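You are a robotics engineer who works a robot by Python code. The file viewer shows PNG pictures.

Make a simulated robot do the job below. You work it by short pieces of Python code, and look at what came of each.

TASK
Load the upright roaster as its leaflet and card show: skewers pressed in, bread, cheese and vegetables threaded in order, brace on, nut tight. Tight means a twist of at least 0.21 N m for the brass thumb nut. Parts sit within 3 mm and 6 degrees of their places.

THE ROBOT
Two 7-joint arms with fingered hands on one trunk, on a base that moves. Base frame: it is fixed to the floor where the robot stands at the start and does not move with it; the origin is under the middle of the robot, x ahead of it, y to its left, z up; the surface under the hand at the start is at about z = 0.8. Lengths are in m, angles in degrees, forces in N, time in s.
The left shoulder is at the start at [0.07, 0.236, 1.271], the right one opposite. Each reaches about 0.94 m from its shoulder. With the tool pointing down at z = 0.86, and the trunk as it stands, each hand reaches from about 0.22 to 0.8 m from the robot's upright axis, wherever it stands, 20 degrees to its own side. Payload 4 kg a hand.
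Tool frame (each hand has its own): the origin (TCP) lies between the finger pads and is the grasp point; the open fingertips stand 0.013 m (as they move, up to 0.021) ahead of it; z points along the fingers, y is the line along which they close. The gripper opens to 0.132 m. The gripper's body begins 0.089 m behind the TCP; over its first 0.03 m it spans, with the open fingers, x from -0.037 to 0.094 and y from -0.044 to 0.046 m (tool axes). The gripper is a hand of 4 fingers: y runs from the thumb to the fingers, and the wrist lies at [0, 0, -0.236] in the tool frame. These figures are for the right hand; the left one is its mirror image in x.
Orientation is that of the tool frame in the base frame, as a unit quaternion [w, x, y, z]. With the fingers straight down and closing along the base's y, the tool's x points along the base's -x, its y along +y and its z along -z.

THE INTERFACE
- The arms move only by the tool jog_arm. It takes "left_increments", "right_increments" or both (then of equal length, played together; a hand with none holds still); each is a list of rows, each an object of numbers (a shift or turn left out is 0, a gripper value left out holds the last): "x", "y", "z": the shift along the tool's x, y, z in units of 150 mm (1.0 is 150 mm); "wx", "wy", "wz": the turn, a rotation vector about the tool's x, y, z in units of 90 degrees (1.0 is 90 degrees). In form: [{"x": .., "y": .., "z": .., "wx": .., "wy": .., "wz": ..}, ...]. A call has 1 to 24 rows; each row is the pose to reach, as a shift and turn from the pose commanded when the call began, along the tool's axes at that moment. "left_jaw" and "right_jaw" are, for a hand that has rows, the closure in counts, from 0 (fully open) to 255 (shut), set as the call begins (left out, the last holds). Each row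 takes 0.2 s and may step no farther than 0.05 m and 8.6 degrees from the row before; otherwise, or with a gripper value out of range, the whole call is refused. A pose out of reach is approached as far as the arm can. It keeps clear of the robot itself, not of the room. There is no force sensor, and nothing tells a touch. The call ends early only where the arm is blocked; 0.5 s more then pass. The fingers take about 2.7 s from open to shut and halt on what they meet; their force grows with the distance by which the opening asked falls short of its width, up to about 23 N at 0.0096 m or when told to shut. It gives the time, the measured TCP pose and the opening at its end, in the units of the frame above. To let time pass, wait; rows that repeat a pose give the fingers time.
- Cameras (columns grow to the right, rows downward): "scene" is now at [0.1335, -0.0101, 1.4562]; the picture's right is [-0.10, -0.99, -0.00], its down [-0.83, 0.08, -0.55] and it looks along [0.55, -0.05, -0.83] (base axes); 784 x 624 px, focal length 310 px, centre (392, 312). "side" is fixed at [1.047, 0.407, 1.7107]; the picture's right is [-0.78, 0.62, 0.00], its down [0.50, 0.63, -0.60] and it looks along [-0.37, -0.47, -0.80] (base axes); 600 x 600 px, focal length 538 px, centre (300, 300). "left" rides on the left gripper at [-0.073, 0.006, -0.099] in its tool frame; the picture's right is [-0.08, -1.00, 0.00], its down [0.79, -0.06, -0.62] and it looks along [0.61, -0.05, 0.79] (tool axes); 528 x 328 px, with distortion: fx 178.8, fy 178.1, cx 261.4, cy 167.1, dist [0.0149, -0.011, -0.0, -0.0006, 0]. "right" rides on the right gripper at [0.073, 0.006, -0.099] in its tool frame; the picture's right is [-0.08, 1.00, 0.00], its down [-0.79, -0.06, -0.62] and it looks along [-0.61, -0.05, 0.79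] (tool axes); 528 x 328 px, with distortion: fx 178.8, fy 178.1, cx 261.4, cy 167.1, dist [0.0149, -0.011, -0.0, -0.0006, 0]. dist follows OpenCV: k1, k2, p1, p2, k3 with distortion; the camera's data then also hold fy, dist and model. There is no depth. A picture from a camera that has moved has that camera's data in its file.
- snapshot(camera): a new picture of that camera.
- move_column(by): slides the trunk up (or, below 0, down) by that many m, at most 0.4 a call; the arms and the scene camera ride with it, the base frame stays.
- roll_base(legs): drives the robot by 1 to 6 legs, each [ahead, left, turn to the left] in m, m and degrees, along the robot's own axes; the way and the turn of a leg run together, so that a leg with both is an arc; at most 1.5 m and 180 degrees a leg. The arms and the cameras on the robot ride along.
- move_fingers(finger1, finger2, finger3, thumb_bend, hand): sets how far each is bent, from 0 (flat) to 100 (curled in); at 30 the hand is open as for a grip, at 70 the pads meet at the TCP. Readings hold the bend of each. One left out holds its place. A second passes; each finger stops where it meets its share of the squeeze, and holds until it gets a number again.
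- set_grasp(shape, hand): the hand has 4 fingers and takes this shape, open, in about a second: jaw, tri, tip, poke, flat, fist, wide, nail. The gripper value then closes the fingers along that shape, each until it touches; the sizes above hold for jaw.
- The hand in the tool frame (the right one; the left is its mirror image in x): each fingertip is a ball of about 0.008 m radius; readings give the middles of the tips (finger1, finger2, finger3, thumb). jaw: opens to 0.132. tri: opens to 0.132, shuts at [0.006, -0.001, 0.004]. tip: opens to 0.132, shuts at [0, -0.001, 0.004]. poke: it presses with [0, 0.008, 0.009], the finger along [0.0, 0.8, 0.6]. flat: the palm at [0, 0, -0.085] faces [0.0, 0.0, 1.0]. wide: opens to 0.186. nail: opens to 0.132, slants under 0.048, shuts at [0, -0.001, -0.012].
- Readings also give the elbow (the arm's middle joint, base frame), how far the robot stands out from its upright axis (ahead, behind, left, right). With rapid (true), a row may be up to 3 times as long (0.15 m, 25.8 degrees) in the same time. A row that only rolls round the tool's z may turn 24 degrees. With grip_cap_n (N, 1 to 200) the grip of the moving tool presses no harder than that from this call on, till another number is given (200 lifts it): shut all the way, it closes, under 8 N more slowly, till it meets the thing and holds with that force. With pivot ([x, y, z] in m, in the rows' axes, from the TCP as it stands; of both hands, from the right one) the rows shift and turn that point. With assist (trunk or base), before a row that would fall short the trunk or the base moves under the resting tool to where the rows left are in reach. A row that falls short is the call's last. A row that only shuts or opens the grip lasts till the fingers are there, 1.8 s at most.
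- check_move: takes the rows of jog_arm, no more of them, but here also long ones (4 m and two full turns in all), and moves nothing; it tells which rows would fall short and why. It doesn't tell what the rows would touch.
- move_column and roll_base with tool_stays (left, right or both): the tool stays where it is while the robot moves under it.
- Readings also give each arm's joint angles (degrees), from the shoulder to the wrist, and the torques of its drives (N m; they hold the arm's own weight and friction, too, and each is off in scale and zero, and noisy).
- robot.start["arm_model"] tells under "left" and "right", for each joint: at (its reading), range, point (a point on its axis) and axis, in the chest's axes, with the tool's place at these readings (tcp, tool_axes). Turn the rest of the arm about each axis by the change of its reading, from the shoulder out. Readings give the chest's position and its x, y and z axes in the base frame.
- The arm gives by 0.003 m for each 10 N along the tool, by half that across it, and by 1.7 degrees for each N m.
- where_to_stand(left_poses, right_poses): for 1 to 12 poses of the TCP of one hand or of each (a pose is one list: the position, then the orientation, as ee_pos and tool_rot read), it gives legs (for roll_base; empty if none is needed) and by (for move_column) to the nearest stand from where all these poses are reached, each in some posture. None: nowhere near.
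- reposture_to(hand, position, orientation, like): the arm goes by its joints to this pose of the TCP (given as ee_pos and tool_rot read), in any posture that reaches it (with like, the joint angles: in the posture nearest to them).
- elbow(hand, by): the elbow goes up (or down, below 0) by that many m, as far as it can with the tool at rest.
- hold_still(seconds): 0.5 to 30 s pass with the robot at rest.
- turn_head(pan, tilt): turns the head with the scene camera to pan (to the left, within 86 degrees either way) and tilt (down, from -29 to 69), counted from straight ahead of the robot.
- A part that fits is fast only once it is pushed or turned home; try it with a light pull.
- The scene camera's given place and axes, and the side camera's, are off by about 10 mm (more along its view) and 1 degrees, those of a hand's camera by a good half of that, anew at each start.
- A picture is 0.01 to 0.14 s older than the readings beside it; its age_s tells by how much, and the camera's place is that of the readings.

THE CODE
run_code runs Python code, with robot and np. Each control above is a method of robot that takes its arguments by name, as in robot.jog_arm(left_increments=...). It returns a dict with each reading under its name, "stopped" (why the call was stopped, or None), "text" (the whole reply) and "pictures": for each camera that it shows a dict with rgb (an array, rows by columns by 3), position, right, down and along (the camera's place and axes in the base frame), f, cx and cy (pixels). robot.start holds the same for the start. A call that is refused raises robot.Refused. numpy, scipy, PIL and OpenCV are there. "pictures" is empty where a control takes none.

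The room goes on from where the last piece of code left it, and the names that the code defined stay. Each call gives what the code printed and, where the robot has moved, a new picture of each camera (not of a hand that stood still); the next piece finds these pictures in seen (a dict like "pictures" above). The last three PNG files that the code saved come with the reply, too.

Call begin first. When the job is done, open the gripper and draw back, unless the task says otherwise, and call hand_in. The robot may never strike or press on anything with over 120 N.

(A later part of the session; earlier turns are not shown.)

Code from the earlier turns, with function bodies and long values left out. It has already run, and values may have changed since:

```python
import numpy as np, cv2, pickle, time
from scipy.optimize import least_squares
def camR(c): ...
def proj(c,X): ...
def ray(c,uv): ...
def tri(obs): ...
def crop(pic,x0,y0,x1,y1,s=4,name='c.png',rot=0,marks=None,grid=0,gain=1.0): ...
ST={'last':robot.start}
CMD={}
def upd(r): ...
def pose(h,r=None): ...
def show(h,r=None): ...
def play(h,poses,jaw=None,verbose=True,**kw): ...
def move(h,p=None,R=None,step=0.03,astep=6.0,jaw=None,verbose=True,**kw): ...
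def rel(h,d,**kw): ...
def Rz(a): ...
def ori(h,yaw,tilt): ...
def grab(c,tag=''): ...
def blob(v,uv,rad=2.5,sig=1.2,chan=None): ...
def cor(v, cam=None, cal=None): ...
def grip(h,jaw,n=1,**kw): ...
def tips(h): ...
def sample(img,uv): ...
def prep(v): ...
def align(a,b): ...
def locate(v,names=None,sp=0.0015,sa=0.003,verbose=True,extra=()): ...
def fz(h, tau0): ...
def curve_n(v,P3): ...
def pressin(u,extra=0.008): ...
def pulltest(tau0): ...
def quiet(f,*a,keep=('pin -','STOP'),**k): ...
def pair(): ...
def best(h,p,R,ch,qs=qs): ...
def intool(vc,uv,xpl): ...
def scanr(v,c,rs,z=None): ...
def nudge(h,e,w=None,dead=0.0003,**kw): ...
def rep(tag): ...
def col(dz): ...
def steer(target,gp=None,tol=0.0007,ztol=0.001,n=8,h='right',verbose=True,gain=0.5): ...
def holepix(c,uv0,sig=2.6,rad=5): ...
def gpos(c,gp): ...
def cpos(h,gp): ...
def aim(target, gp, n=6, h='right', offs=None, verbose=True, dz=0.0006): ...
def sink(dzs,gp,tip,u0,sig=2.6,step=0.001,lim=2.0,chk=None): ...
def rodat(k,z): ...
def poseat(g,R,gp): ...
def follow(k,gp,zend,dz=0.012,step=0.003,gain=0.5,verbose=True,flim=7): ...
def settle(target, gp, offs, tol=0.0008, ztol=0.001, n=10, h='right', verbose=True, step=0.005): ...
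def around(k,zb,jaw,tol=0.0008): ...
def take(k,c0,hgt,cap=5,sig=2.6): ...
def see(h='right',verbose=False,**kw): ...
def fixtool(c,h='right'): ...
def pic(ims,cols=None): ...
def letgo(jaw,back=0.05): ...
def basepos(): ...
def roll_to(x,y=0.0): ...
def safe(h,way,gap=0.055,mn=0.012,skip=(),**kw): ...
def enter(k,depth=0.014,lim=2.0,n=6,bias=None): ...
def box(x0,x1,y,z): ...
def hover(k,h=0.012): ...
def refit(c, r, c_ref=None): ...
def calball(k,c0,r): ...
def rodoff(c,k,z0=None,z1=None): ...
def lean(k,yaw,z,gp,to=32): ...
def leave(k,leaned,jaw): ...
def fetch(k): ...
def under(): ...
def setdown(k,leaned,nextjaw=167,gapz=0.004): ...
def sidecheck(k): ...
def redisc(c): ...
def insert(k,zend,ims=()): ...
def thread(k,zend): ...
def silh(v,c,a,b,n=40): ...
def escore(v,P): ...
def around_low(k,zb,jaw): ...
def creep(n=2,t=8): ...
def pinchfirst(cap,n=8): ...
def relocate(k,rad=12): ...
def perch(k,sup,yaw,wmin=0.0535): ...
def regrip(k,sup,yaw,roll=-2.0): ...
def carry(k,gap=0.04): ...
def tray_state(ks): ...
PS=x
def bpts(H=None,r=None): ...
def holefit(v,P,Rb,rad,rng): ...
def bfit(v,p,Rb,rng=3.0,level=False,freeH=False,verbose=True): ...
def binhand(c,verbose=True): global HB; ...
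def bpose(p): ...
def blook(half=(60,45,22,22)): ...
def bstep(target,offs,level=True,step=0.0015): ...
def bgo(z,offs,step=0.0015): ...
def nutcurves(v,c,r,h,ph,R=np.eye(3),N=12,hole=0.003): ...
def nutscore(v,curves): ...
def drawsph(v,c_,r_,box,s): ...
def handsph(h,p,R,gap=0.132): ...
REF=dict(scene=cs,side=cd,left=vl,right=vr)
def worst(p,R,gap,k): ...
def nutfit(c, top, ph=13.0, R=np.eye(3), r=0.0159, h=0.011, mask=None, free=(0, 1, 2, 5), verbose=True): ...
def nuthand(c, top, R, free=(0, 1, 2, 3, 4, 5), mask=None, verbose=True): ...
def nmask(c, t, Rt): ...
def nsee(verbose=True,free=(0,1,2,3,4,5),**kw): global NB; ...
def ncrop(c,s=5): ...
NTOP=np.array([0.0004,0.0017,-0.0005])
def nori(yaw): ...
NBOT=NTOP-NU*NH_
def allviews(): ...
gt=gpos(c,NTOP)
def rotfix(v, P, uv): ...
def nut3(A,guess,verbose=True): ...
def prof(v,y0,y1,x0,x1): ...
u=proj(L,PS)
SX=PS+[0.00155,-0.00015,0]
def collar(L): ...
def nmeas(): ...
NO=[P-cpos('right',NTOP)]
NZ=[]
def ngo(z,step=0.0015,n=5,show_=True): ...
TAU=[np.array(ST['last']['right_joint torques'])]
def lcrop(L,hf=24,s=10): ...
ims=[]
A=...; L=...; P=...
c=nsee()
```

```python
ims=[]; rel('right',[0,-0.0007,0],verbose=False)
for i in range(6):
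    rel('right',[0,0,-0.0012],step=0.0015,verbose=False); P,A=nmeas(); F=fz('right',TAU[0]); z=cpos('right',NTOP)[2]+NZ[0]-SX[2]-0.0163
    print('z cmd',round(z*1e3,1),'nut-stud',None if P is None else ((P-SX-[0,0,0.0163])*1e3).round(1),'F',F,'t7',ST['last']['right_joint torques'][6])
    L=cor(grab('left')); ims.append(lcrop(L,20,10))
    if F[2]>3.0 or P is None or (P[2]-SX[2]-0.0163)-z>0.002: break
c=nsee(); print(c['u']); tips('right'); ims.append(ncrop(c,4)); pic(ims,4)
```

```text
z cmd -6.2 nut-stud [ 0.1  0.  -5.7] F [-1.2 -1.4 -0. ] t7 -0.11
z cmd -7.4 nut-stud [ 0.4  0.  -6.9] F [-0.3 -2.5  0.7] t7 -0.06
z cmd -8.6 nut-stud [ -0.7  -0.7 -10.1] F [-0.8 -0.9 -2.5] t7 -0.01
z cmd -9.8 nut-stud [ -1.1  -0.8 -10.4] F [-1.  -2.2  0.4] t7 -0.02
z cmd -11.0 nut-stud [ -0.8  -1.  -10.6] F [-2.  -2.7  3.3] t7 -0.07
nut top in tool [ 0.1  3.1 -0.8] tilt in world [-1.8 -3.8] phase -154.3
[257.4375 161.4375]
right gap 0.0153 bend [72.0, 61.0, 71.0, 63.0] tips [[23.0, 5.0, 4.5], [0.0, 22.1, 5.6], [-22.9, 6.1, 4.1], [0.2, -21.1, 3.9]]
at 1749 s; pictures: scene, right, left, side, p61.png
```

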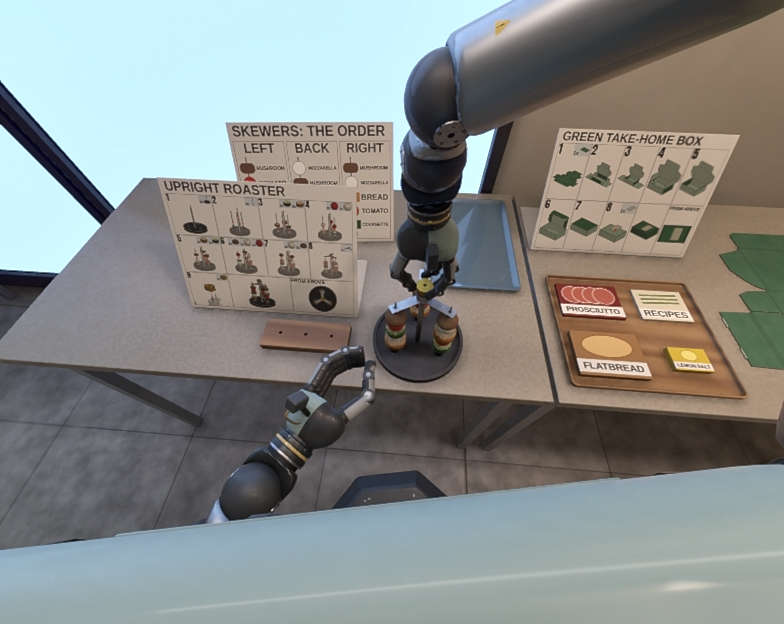

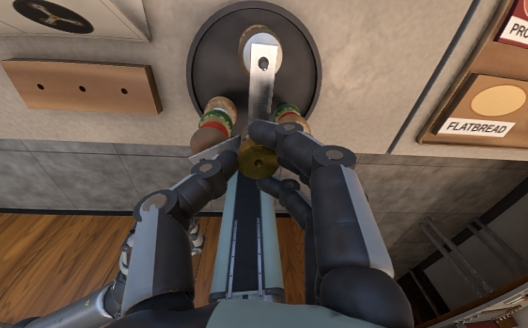

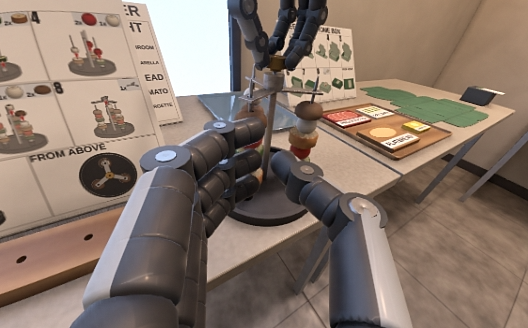

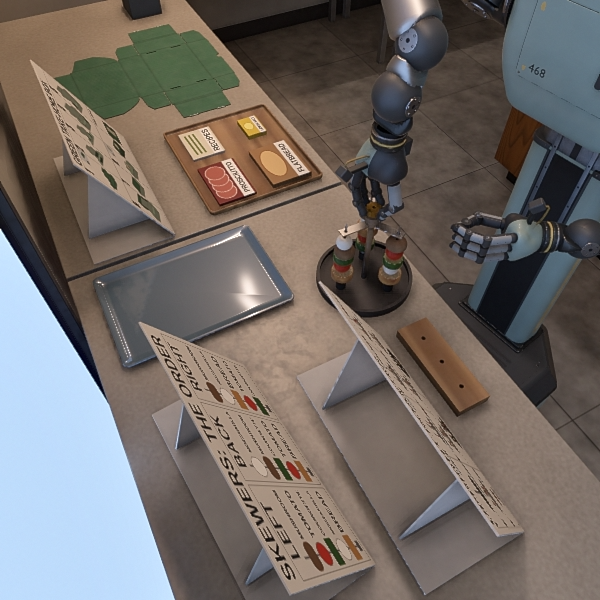

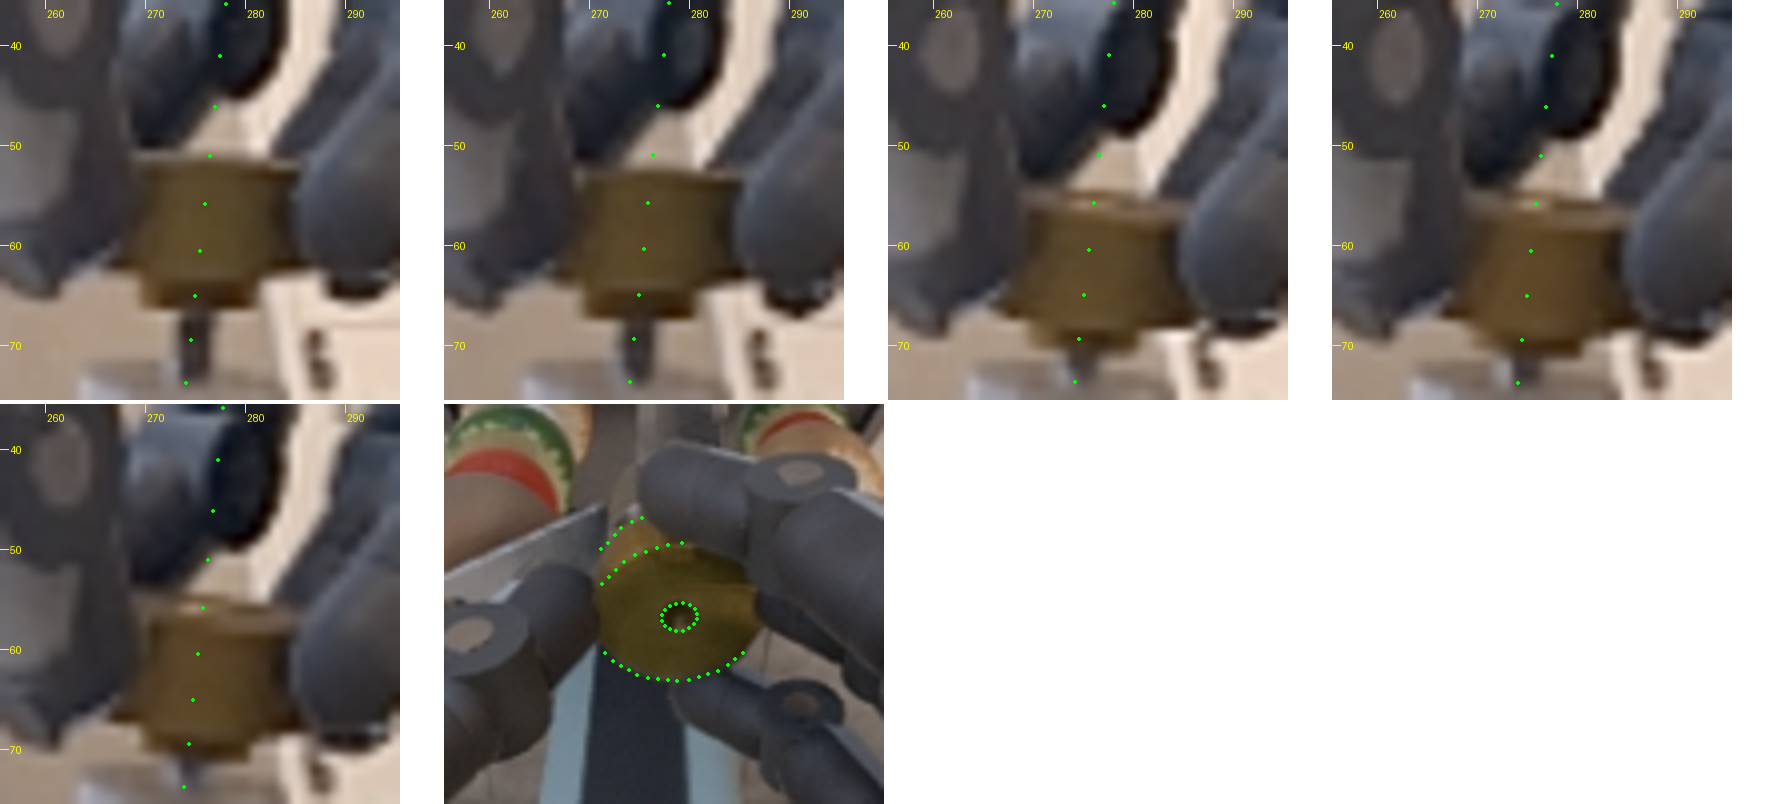

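```python
NG=np.array([0.0001,0.0010,0.005])
def t7(n=1):
    out=[]
    for i in range(n): out.append(upd(robot.hold_still(seconds=0.5))['right_joint torques'][6])
    return np.array(out)
def yaw_(): R=pose('right')[1]; return float(np.degrees(np.arctan2(R[1,0],R[0,0]))%360)
def turn(da,dz=0.0,dxy=(0,0),astep=6,**kw):
    p,R=CMD['right']; g=p+R@NG; n=max(1,int(np.ceil(abs(da)/astep))); ps=[]
    for i in range(1,n+1):
        Ri=Rz(da*i/n)@R; ps.append((g+np.r_[dxy,dz]*i/n-Ri@NG,Ri))
    return play('right',ps,verbose=False,**kw)
def nrep(tag=''):
    P,A=nmeas(); F=fz('right',TAU[0]); r=ST['last']
    print(tag,'yaw',round(yaw_(),1),'q7',r['right_joint angles'][6],'nut-stud',None if P is None else ((P-SX-[0,0,0.0163])*1e3).round(1),'F',F,'t7',r['right_joint torques'][6],'tips y',(np.array(r['right_fingertips'])[:,1]*1e3).round(1))
    return P,A,F
print('rest',t7(4)); ims=[]
for i in range(3):
    turn(-25,-0.0001,(-0.0002,-0.0002)); P,A,F=nrep(); L=cor(grab('left')); ims.append(lcrop(L,20,10)); c=see(); ims.append(ncrop(c,4))
    if np.abs(F[:2]).max()>6: break
pic(ims,4)
```

```text
rest [-0.06 -0.02  0.   -0.01]
 yaw 333.3 q7 -64.3 nut-stud [ -1.6  -0.4 -10.2] F [ 0.  -2.7  1.3] t7 0.04 tips y [  5.   22.1   6.1 -21.1]
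 yaw 307.9 q7 -40.9 nut-stud None F [-0.6 -3.7 -1.4] t7 0.07 tips y [  5.   22.1   6.1 -21.1]
 yaw 282.9 q7 -17.1 nut-stud None F [ 1.5 -3.2 -1.1] t7 0.07 tips y [  5.   22.1   6.1 -21.1]
at 1756 s; pictures: scene, right, left, side, p62.png
```

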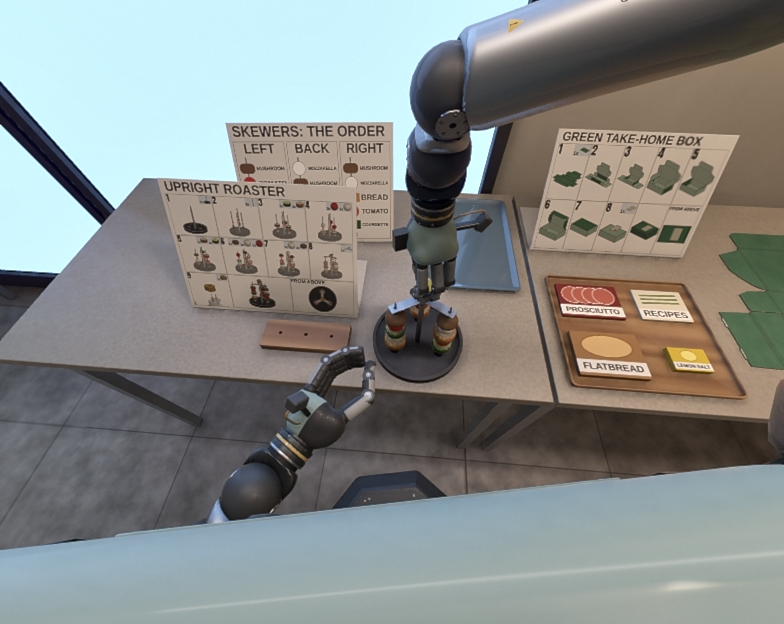

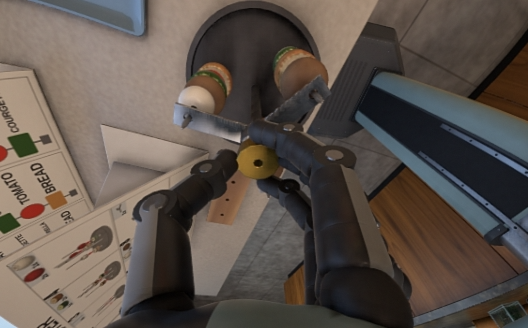

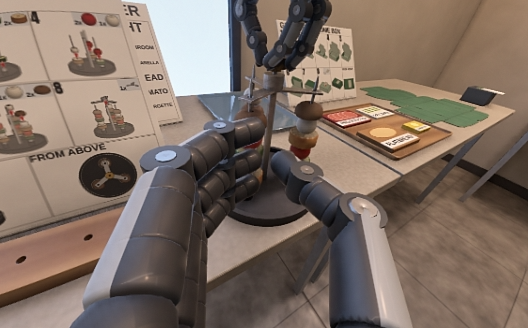

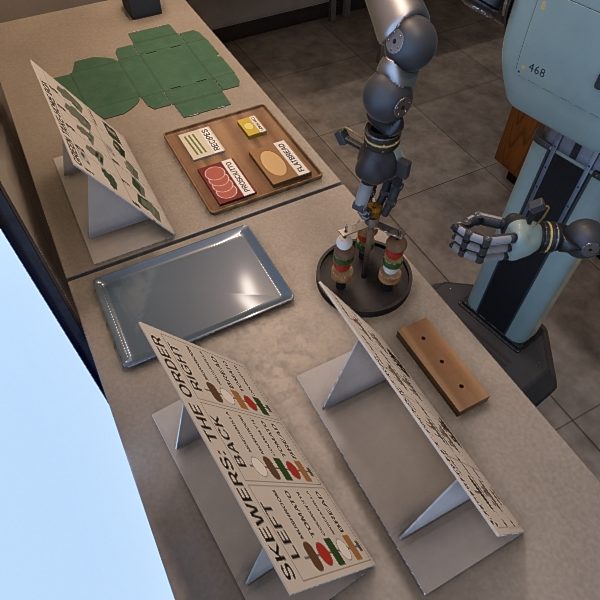

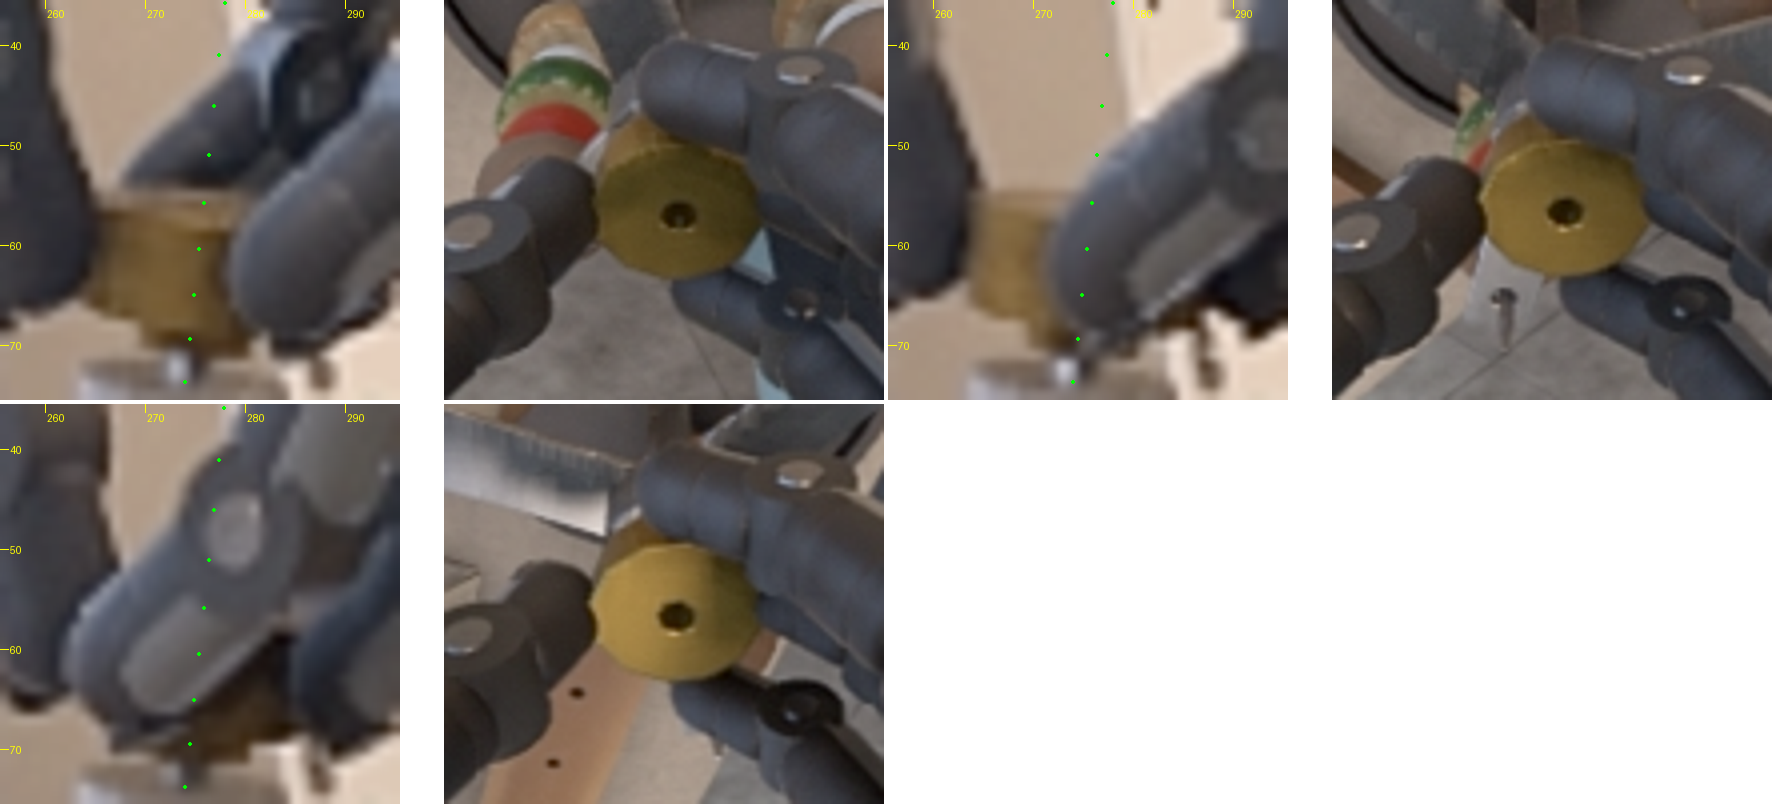

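```python
ims=[]; rel('right',[0,-0.0005,-0.0003],verbose=False)
for i in range(6):
    turn(-28,-0.00015); P,A,F=nrep(); L=cor(grab('left')); ims.append(lcrop(L,20,10))
    if np.abs(F[:2]).max()>6 or ST['last']['right_joint torques'][6]>0.2: break
c=see(); ims.append(ncrop(c,4)); show('right'); print(ST['last']["right joints allow a turn about the tool's z of"])
pic(ims,4)
```

```text
yaw 255.2 q7 9.4 nut-stud None F [ 1.3 -2.6 -0.2] t7 0.0 tips y [  5.   22.1   6.1 -21.1]
 yaw 227.0 q7 36.7 nut-stud None F [-0.8 -3.4 -0.3] t7 0.1 tips y [  5.   22.1   6.1 -22.2]
 yaw 199.1 q7 64.6 nut-stud [ -1.1  -1.4 -11.2] F [ 2.2 -0.9 -2. ] t7 -0.04 tips y [  5.   22.1   6.1 -22.2]
 yaw 170.9 q7 93.5 nut-stud [ -1.8   1.1 -11.4] F [-0.1 -0.7 -2.7] t7 0.04 tips y [  5.   22.1   6.1 -22.2]
 yaw 142.9 q7 122.1 nut-stud [  0.2  -2.  -11.7] F [ 1.9 -1.3 -3.5] t7 0.02 tips y [  5.   22.1   6.1 -22.2]
 yaw 114.8 q7 151.2 nut-stud None F [ 2.8 -0.9 -0.8] t7 0.02 tips y [  3.4  20.8   6.1 -22.2]
right t 1763.8 p [ 0.4691 -0.1017  1.0116] err mm [-0.4 -0.9 -0.3] deg [ 0.03  0.25 -0.25] gap 0.0156 q [116.3, 26.4, -111.7, 114.3, -70.6, 15.8, 151.2] stop None
[20.0, -330.0]
at 1764 s; pictures: scene, right, left, side, p63.png
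```

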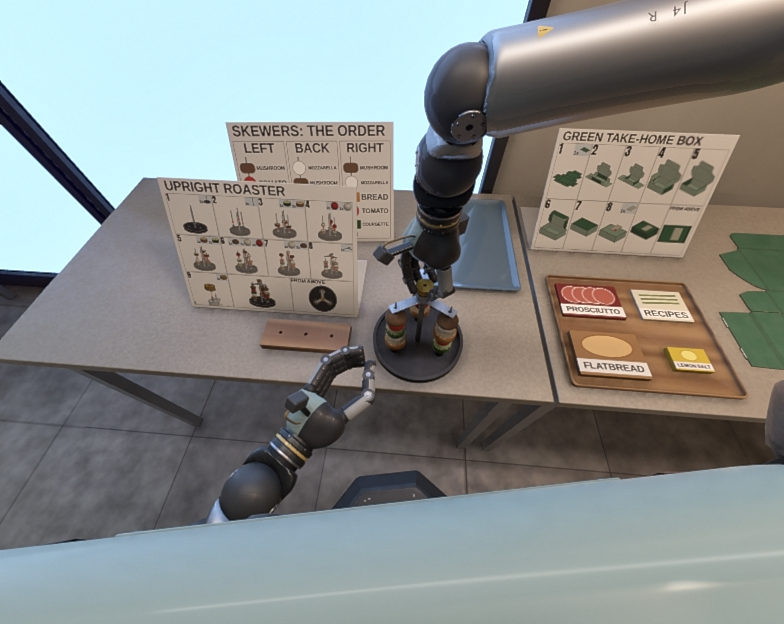

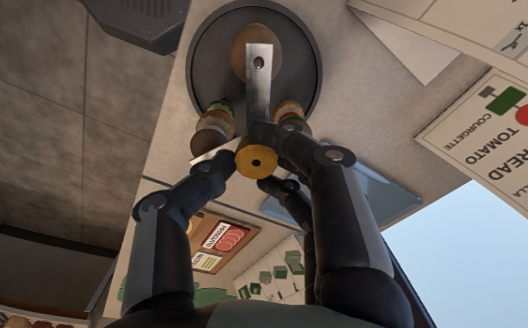

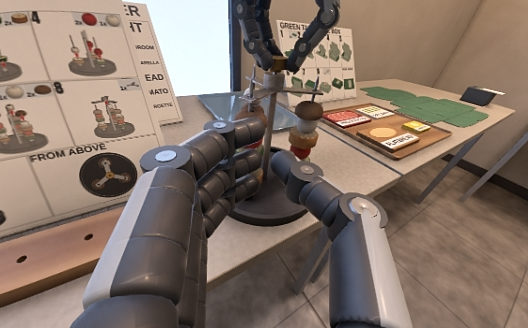

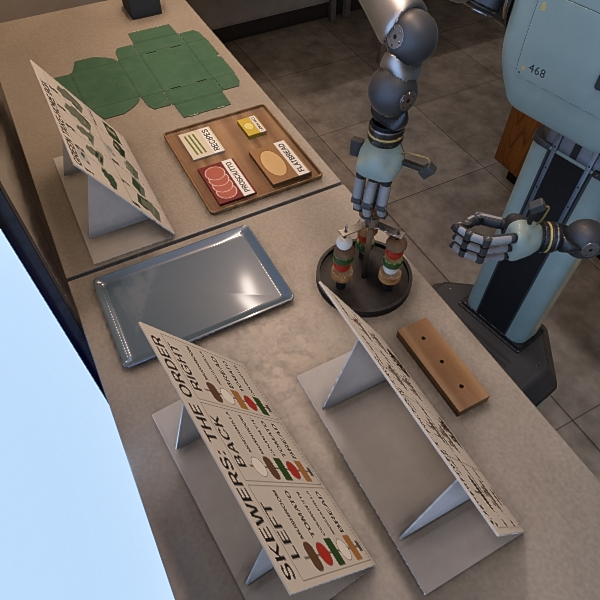

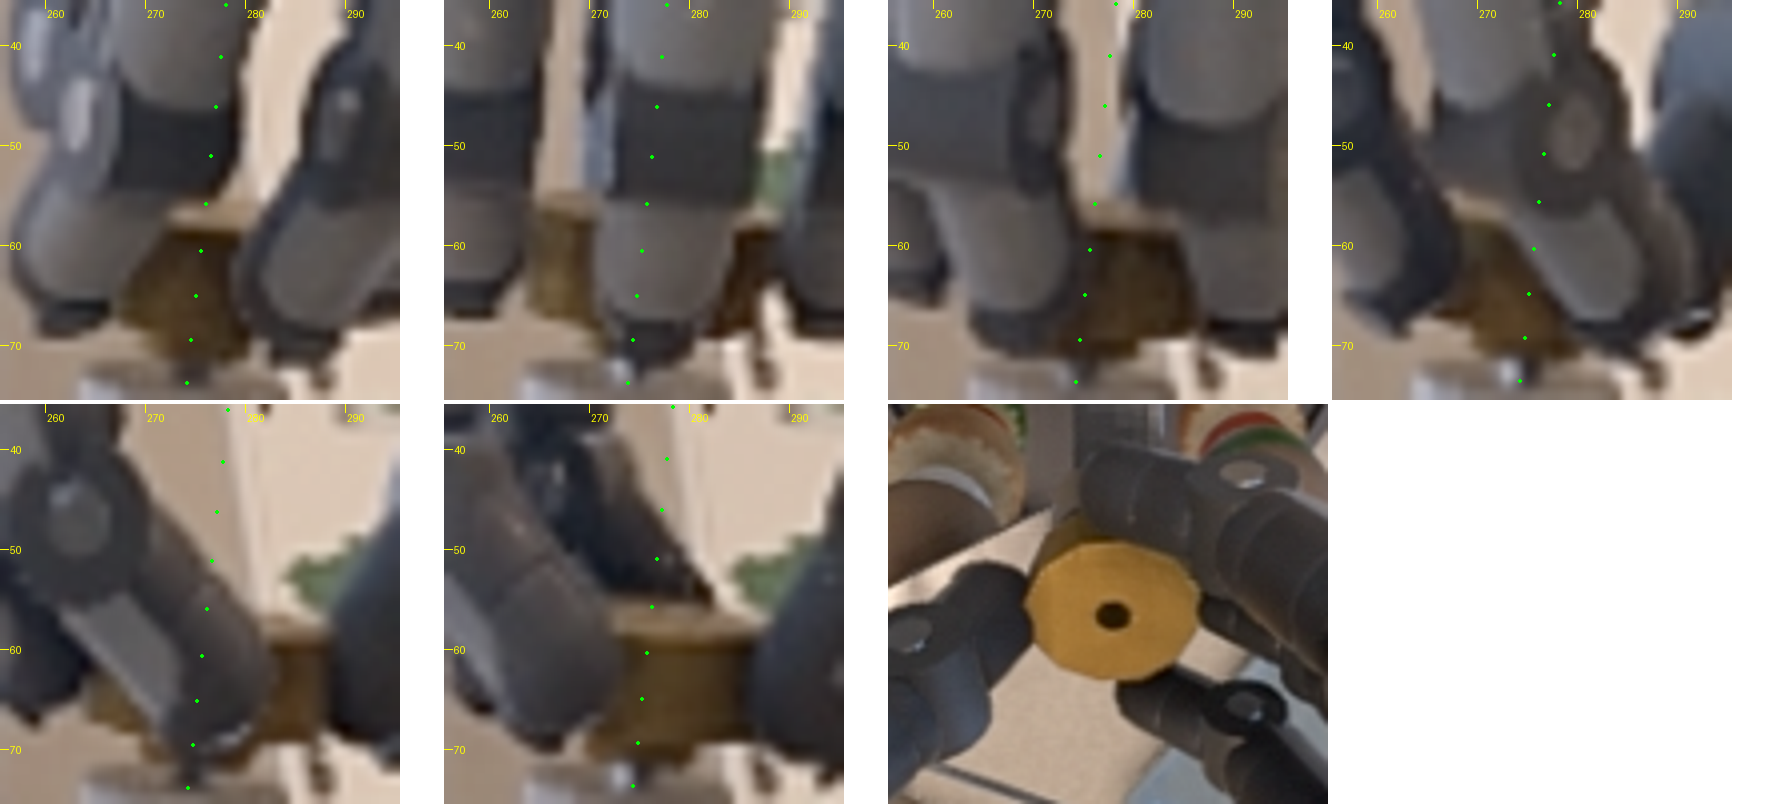

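```python
grip('right',168,grip_cap_n=5); grip('right',168); tips('right')
g=cpos('right',NG); print('g cmd',g)
move('right',*poseat(g,ori('right',114.8,0),NG),verbose=False)
def holetool(c,zt):
    u,s=blob(c,(255.5,162),7,2.6)
    if u is None: return None
    d=c['tR'].T@ray(c,u); o=c['tR'].T@(c['position']-c['tp']); return o+d*(zt-o[2])/d[2]
S=[]; ims=[]
def samp():
    c=see(); t=holetool(c,-0.0005); y=np.degrees(np.arctan2(CMD['right'][1][1,0],CMD['right'][1][0,0]))
    S.append((y,t,CMD['right'][0].copy(),CMD['right'][1].copy(),pose('right')[0])); print(round(y),None if t is None else (t*1e3).round(1),'q7',ST['last']['right_joint angles'][6],'t7',ST['last']['right_joint torques'][6],'read-cmd',((pose('right')[0]-CMD['right'][0])*1e3).round(1)); return c
def roll(da,dz=0.0,astep=15,**kw):
    p,R=CMD['right']; n=max(1,int(np.ceil(abs(da)/astep)))
    return play('right',[(p+[0,0,dz*i/n],Rz(da*i/n)@R) for i in range(1,n+1)],verbose=False,**kw)
c=samp(); ims.append(ncrop(c,3))
for i in range(10):
    roll(30); c=samp(); ims.append(ncrop(c,3))
    if i==7: L=cor(grab('left'))
ims.append(lcrop(L,15,10)); pic(ims,4)
```

```text
right gap 0.0458 bend [57.0, 56.0, 57.0, 56.0] tips [[22.8, 30.1, 4.9], [0.4, 30.8, 4.9], [-22.8, 29.9, 5.1], [0.0, -32.0, 2.9]]
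g cmd [ 0.4705 -0.1002  1.0069]
115 [ 0.2  1.  -0.5] q7 150.2 t7 0.03 read-cmd [ 0.5 -0.7 -2.4]
145 [ 0.2  2.3 -0.5] q7 120.5 t7 -0.04 read-cmd [-0.7 -1.2 -1.8]
175 [ 0.5  1.6 -0.5] q7 91.3 t7 -0.04 read-cmd [ 2.1 -0.7 -0.4]
-155 [ 0.2  1.8 -0.5] q7 62.2 t7 -0.05 read-cmd [ 0.3  0.  -0.4]
-125 [-0.1  0.2 -0.5] q7 33.5 t7 -0.03 read-cmd [-0.9 -0.4 -1.1]
-95 [-1.5  0.6 -0.5] q7 4.2 t7 -0.02 read-cmd [ 0.2 -0.6 -0. ]
-65 [-1.9  0.3 -0.5] q7 -25.6 t7 -0.05 read-cmd [ 0.5 -0.6  0.3]
-35 [-1.2 -0.5 -0.5] q7 -55.2 t7 0.0 read-cmd [-0.6 -1.6 -1. ]
-5 [-0.1  0.2 -0.5] q7 -85.1 t7 -0.04 read-cmd [-1.2 -0.7 -1.4]
25 [-1.4 -1.3 -0.5] q7 -115.4 t7 -0.04 read-cmd [ 1.1 -1.6 -0.5]
55 [ 0.4  0.8 -0.5] q7 -144.7 t7 -0.07 read-cmd [ 0.1 -1.6 -1. ]
at 1775 s; pictures: scene, right, left, side, p64.png
```

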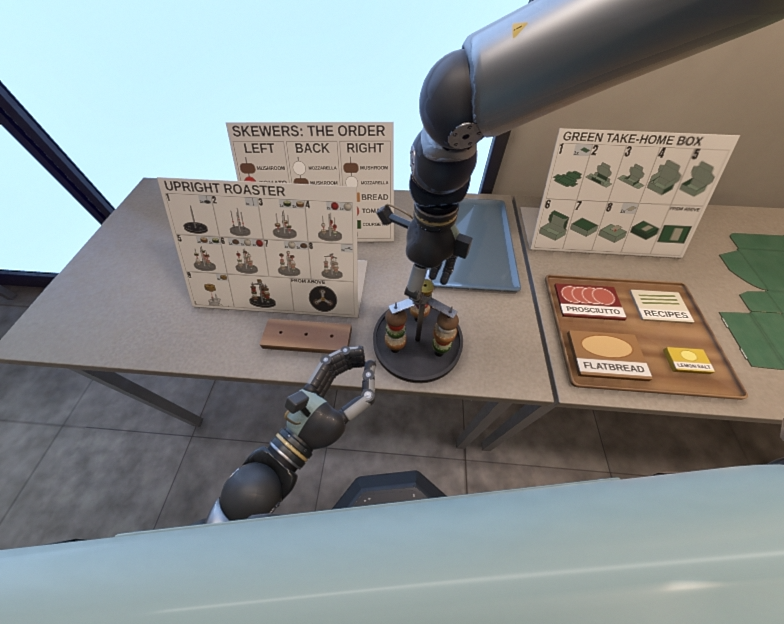

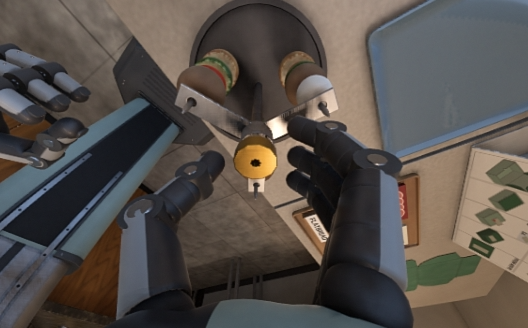

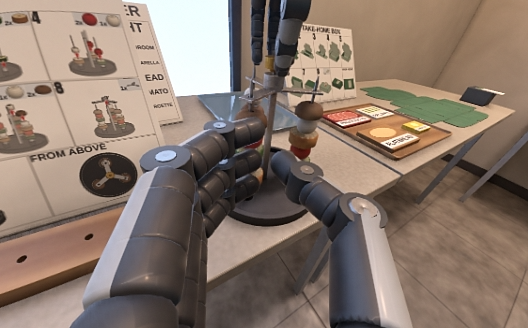

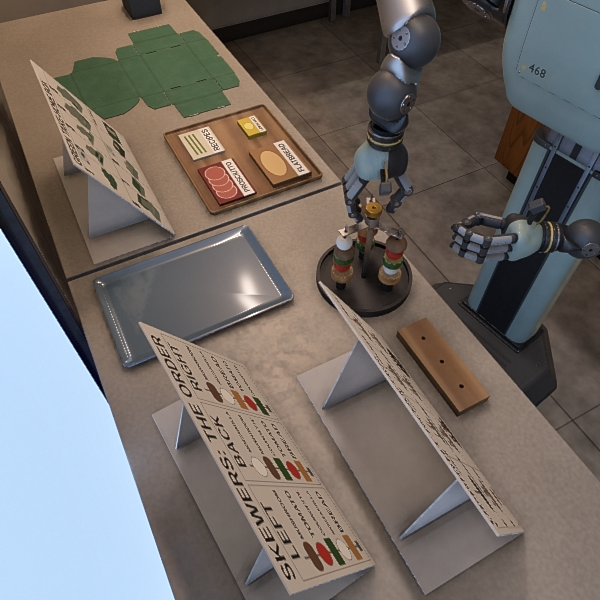

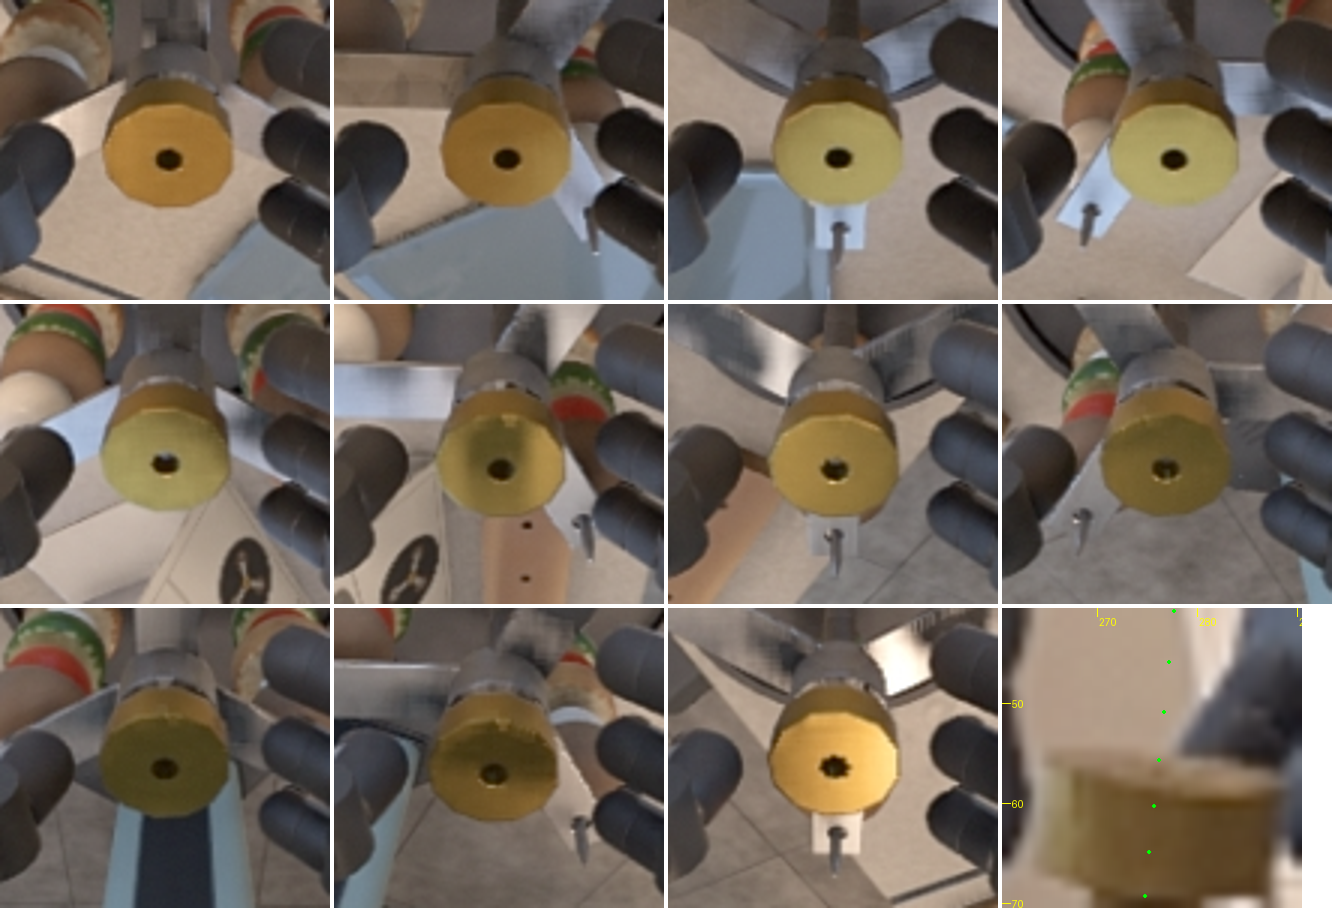

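```python
Am=np.vstack([np.c_[np.eye(2),s[3].T[:2,:2]] for s in S]); bm=np.concatenate([s[1][:2] for s in S]); sol=np.linalg.lstsq(Am,bm,rcond=None)[0]; print('axis in camera-tool',sol[:2]*1e3,'stud-TCP',sol[2:]*1e3,'res',((Am@sol-bm)*1e3).std())
AX=CMD['right'][0][:2]+sol[2:]; print('AX',AX)
c=see(); NB=(np.r_[S[-1][1]],c['tR'].T@Rz(55+15)); t,Rt,U=nuthand(c,NB[0],NB[1],free=(0,1,2,5))
def nutz(L):
    # row of the nut's upper front edge and the collar's lower edge in the left picture
    return None
L0=cor(grab('left'))
rel('right',np.r_[sol[2:],-0.0015],step=0.002,verbose=False); TAU[0]=np.array(ST['last']['right_joint torques'])
for i in range(2): grip('right',255,grip_cap_n=6)
tips('right'); c=see(); ims=[ncrop(c,4)]
def short(tag=''):
    r=ST['last']; F=fz('right',TAU[0]); print(tag,'yaw',round(yaw_(),1),'q7',r['right_joint angles'][6],'F',F,'t7',r['right_joint torques'][6],'z',r['right_ee_pos'][2],'tips y',(np.array(r['right_fingertips'])[:,1]*1e3).round(1),'t',r['time_s']); return F,r['right_joint torques'][6]
short()
for i in range(10):
    roll(-30,-0.0001,astep=10); F,t=short()
    if i in (1,9): ims.append(lcrop(cor(grab('left')),20,10))
    if np.abs(F[:2]).max()>7 or t>0.16: break
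c=see(); ims.append(ncrop(c,4)); pic(ims,4)
```

```text
axis in camera-tool [-0.3628  0.6159] stud-TCP [-0.1838  0.9123] res 0.6249845210669882
AX [ 0.4695 -0.0998]
nut top in tool [ 0.8  0.2 -1.2] tilt in world [-0. -0.] phase 68.9
right gap 0.0198 bend [70.0, 61.0, 71.0, 61.0] tips [[23.3, 7.5, 4.8], [0.0, 23.6, 4.8], [-23.4, 5.3, 5.5], [0.4, -25.2, 3.9]]
 yaw 54.9 q7 -144.3 F [-0.2  0.3 -0.1] t7 -0.05 z 1.0086 tips y [  7.5  23.6   5.3 -25.2] t 1777.6
 yaw 24.6 q7 -115.1 F [-0.3  2.7 -3. ] t7 -0.02 z 1.0082 tips y [  3.4  22.5   0.  -22. ] t 1778.7
 yaw 354.5 q7 -86.2 F [-1.8  1.9 -0.2] t7 -0.03 z 1.009 tips y [  2.3  22.5   0.  -21. ] t 1779.7
 yaw 324.6 q7 -57.4 F [ 1.1  2.3 -2.6] t7 0.0 z 1.0093 tips y [  2.3  22.    0.  -21. ] t 1780.6
 yaw 294.8 q7 -28.2 F [ 4.3  1.6 -1.9] t7 -0.07 z 1.009 tips y [  2.3  22.3   0.  -21. ] t 1781.5
 yaw 264.7 q7 1.0 F [ 6.  -0.  -3.4] t7 -0.03 z 1.0095 tips y [  2.3  21.    0.  -21.2] t 1782.4
 yaw 234.8 q7 30.2 F [ 4.2 -2.2 -4.3] t7 0.01 z 1.0097 tips y [  2.3  21.2   0.  -21.2] t 1783.4
 yaw 204.6 q7 60.8 F [ 3.6 -1.2 -3.1] t7 -0.02 z 1.0067 tips y [  2.3  21.2  -0.8 -22.5] t 1784.4
 yaw 174.6 q7 90.9 F [ 5.7 -2.9 -3.9] t7 -0.03 z 1.0087 tips y [  2.3  21.2  -0.7 -20.8] t 1785.4
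 yaw 144.6 q7 121.2 F [ 2.  -3.4 -1.4] t7 0.02 z 1.0086 tips y [  2.3  21.2  -0.7 -21. ] t 1786.5
 yaw 114.7 q7 150.5 F [-0.8 -3.  -3.5] t7 0.04 z 1.0088 tips y [  2.3  21.2  -0.7 -21. ] t 1787.4
at 1787 s; pictures: scene, right, left, side, p65.png
```

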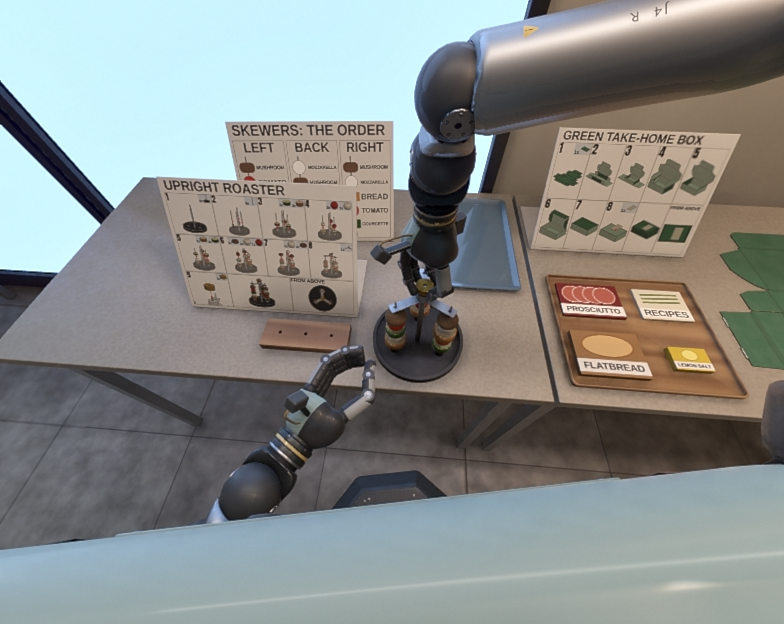

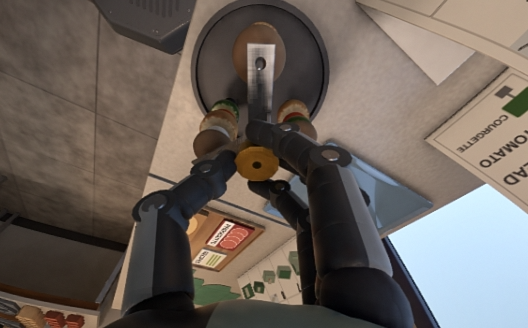

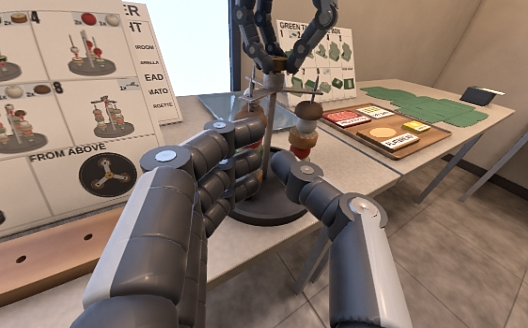

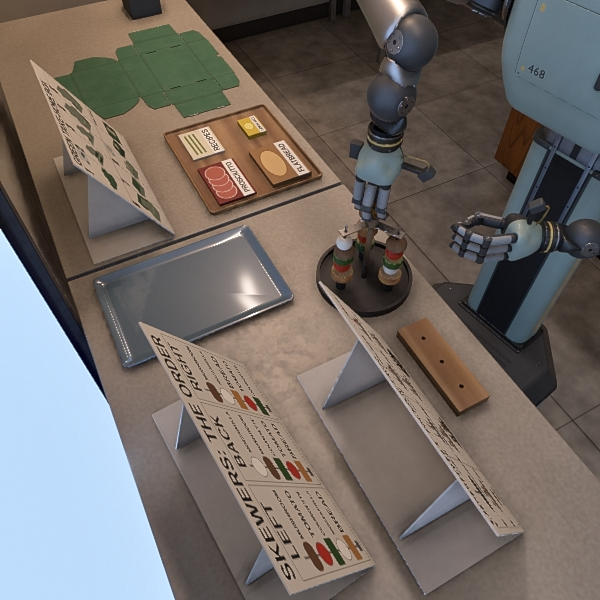

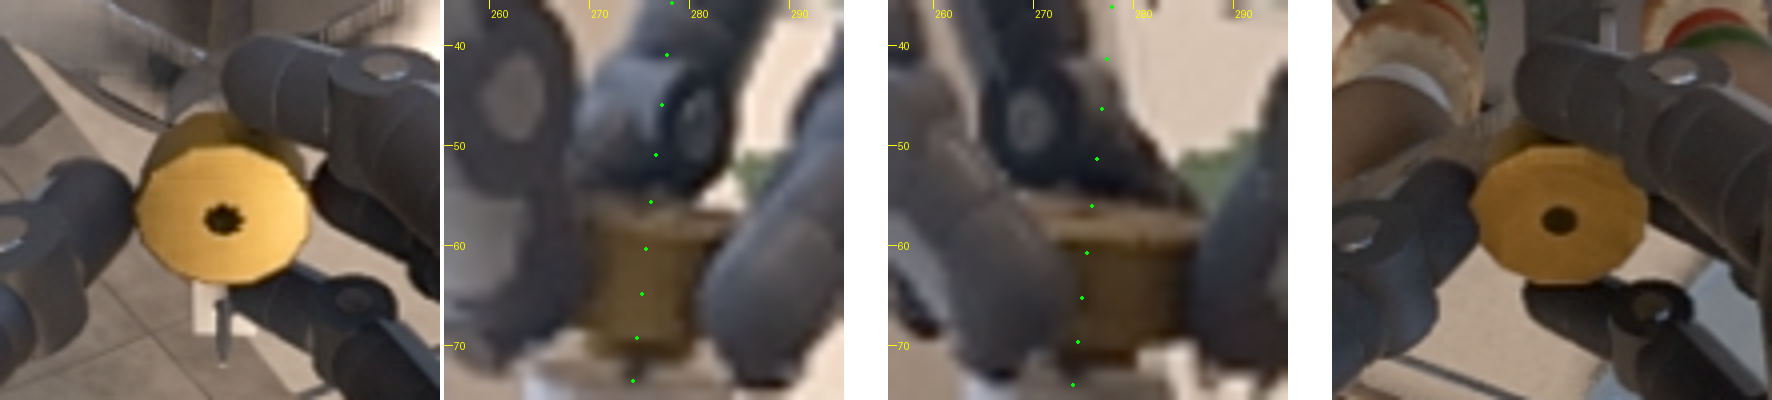

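```python
grip('right',168,grip_cap_n=6); grip('right',168)
roll(240,0,astep=20); L1=cor(grab('left')); c=see(); print(holetool(c,-0.002)); 
roll(60,0,astep=20); show('right')
def shift(a,b,box):
    # sub-pixel shift of a patch from picture a to picture b
    x0,y0,x1,y1=box; yy,xx=np.mgrid[y0:y1,x0:x1].astype(float); uv=np.stack([xx,yy],-1); A_=sample(prep(a),uv); A_=A_-A_.mean((0,1))
    def f(x):
        B=sample(prep(b),uv+x); return (B-B.mean((0,1))-A_).ravel()
    return least_squares(f,np.zeros(2),loss='soft_l1',f_scale=0.1).x
Lprev=L
print('hub shift',shift(Lprev,L1,(261,76,287,92)),'nut top shift',shift(Lprev,L1,(266,53,277,62)),'nut bottom',shift(Lprev,L1,(264,65,272,71)))
ims=[crop(v,255,45,297,95,s=12,name=None,gain=1.4,grid=5) for v in (Lprev,L1)]
pic(ims)
```

```text
[ 0.0007  0.0005 -0.002 ]
right t 1794.6 p [ 0.4683 -0.1008  1.0081] err mm [-1.2 -1.  -1.3] deg [-0.46  0.15 -0.03] gap 0.0466 q [128.2, 18.4, -128.4, 114.1, -53.9, 23.4, -144.7] stop None
hub shift [ 0.0519 -0.079 ] nut top shift [0.4746 0.7452] nut bottom [-0.1903  0.4734]
at 1795 s; pictures: scene, right, left, side, p66.png
```

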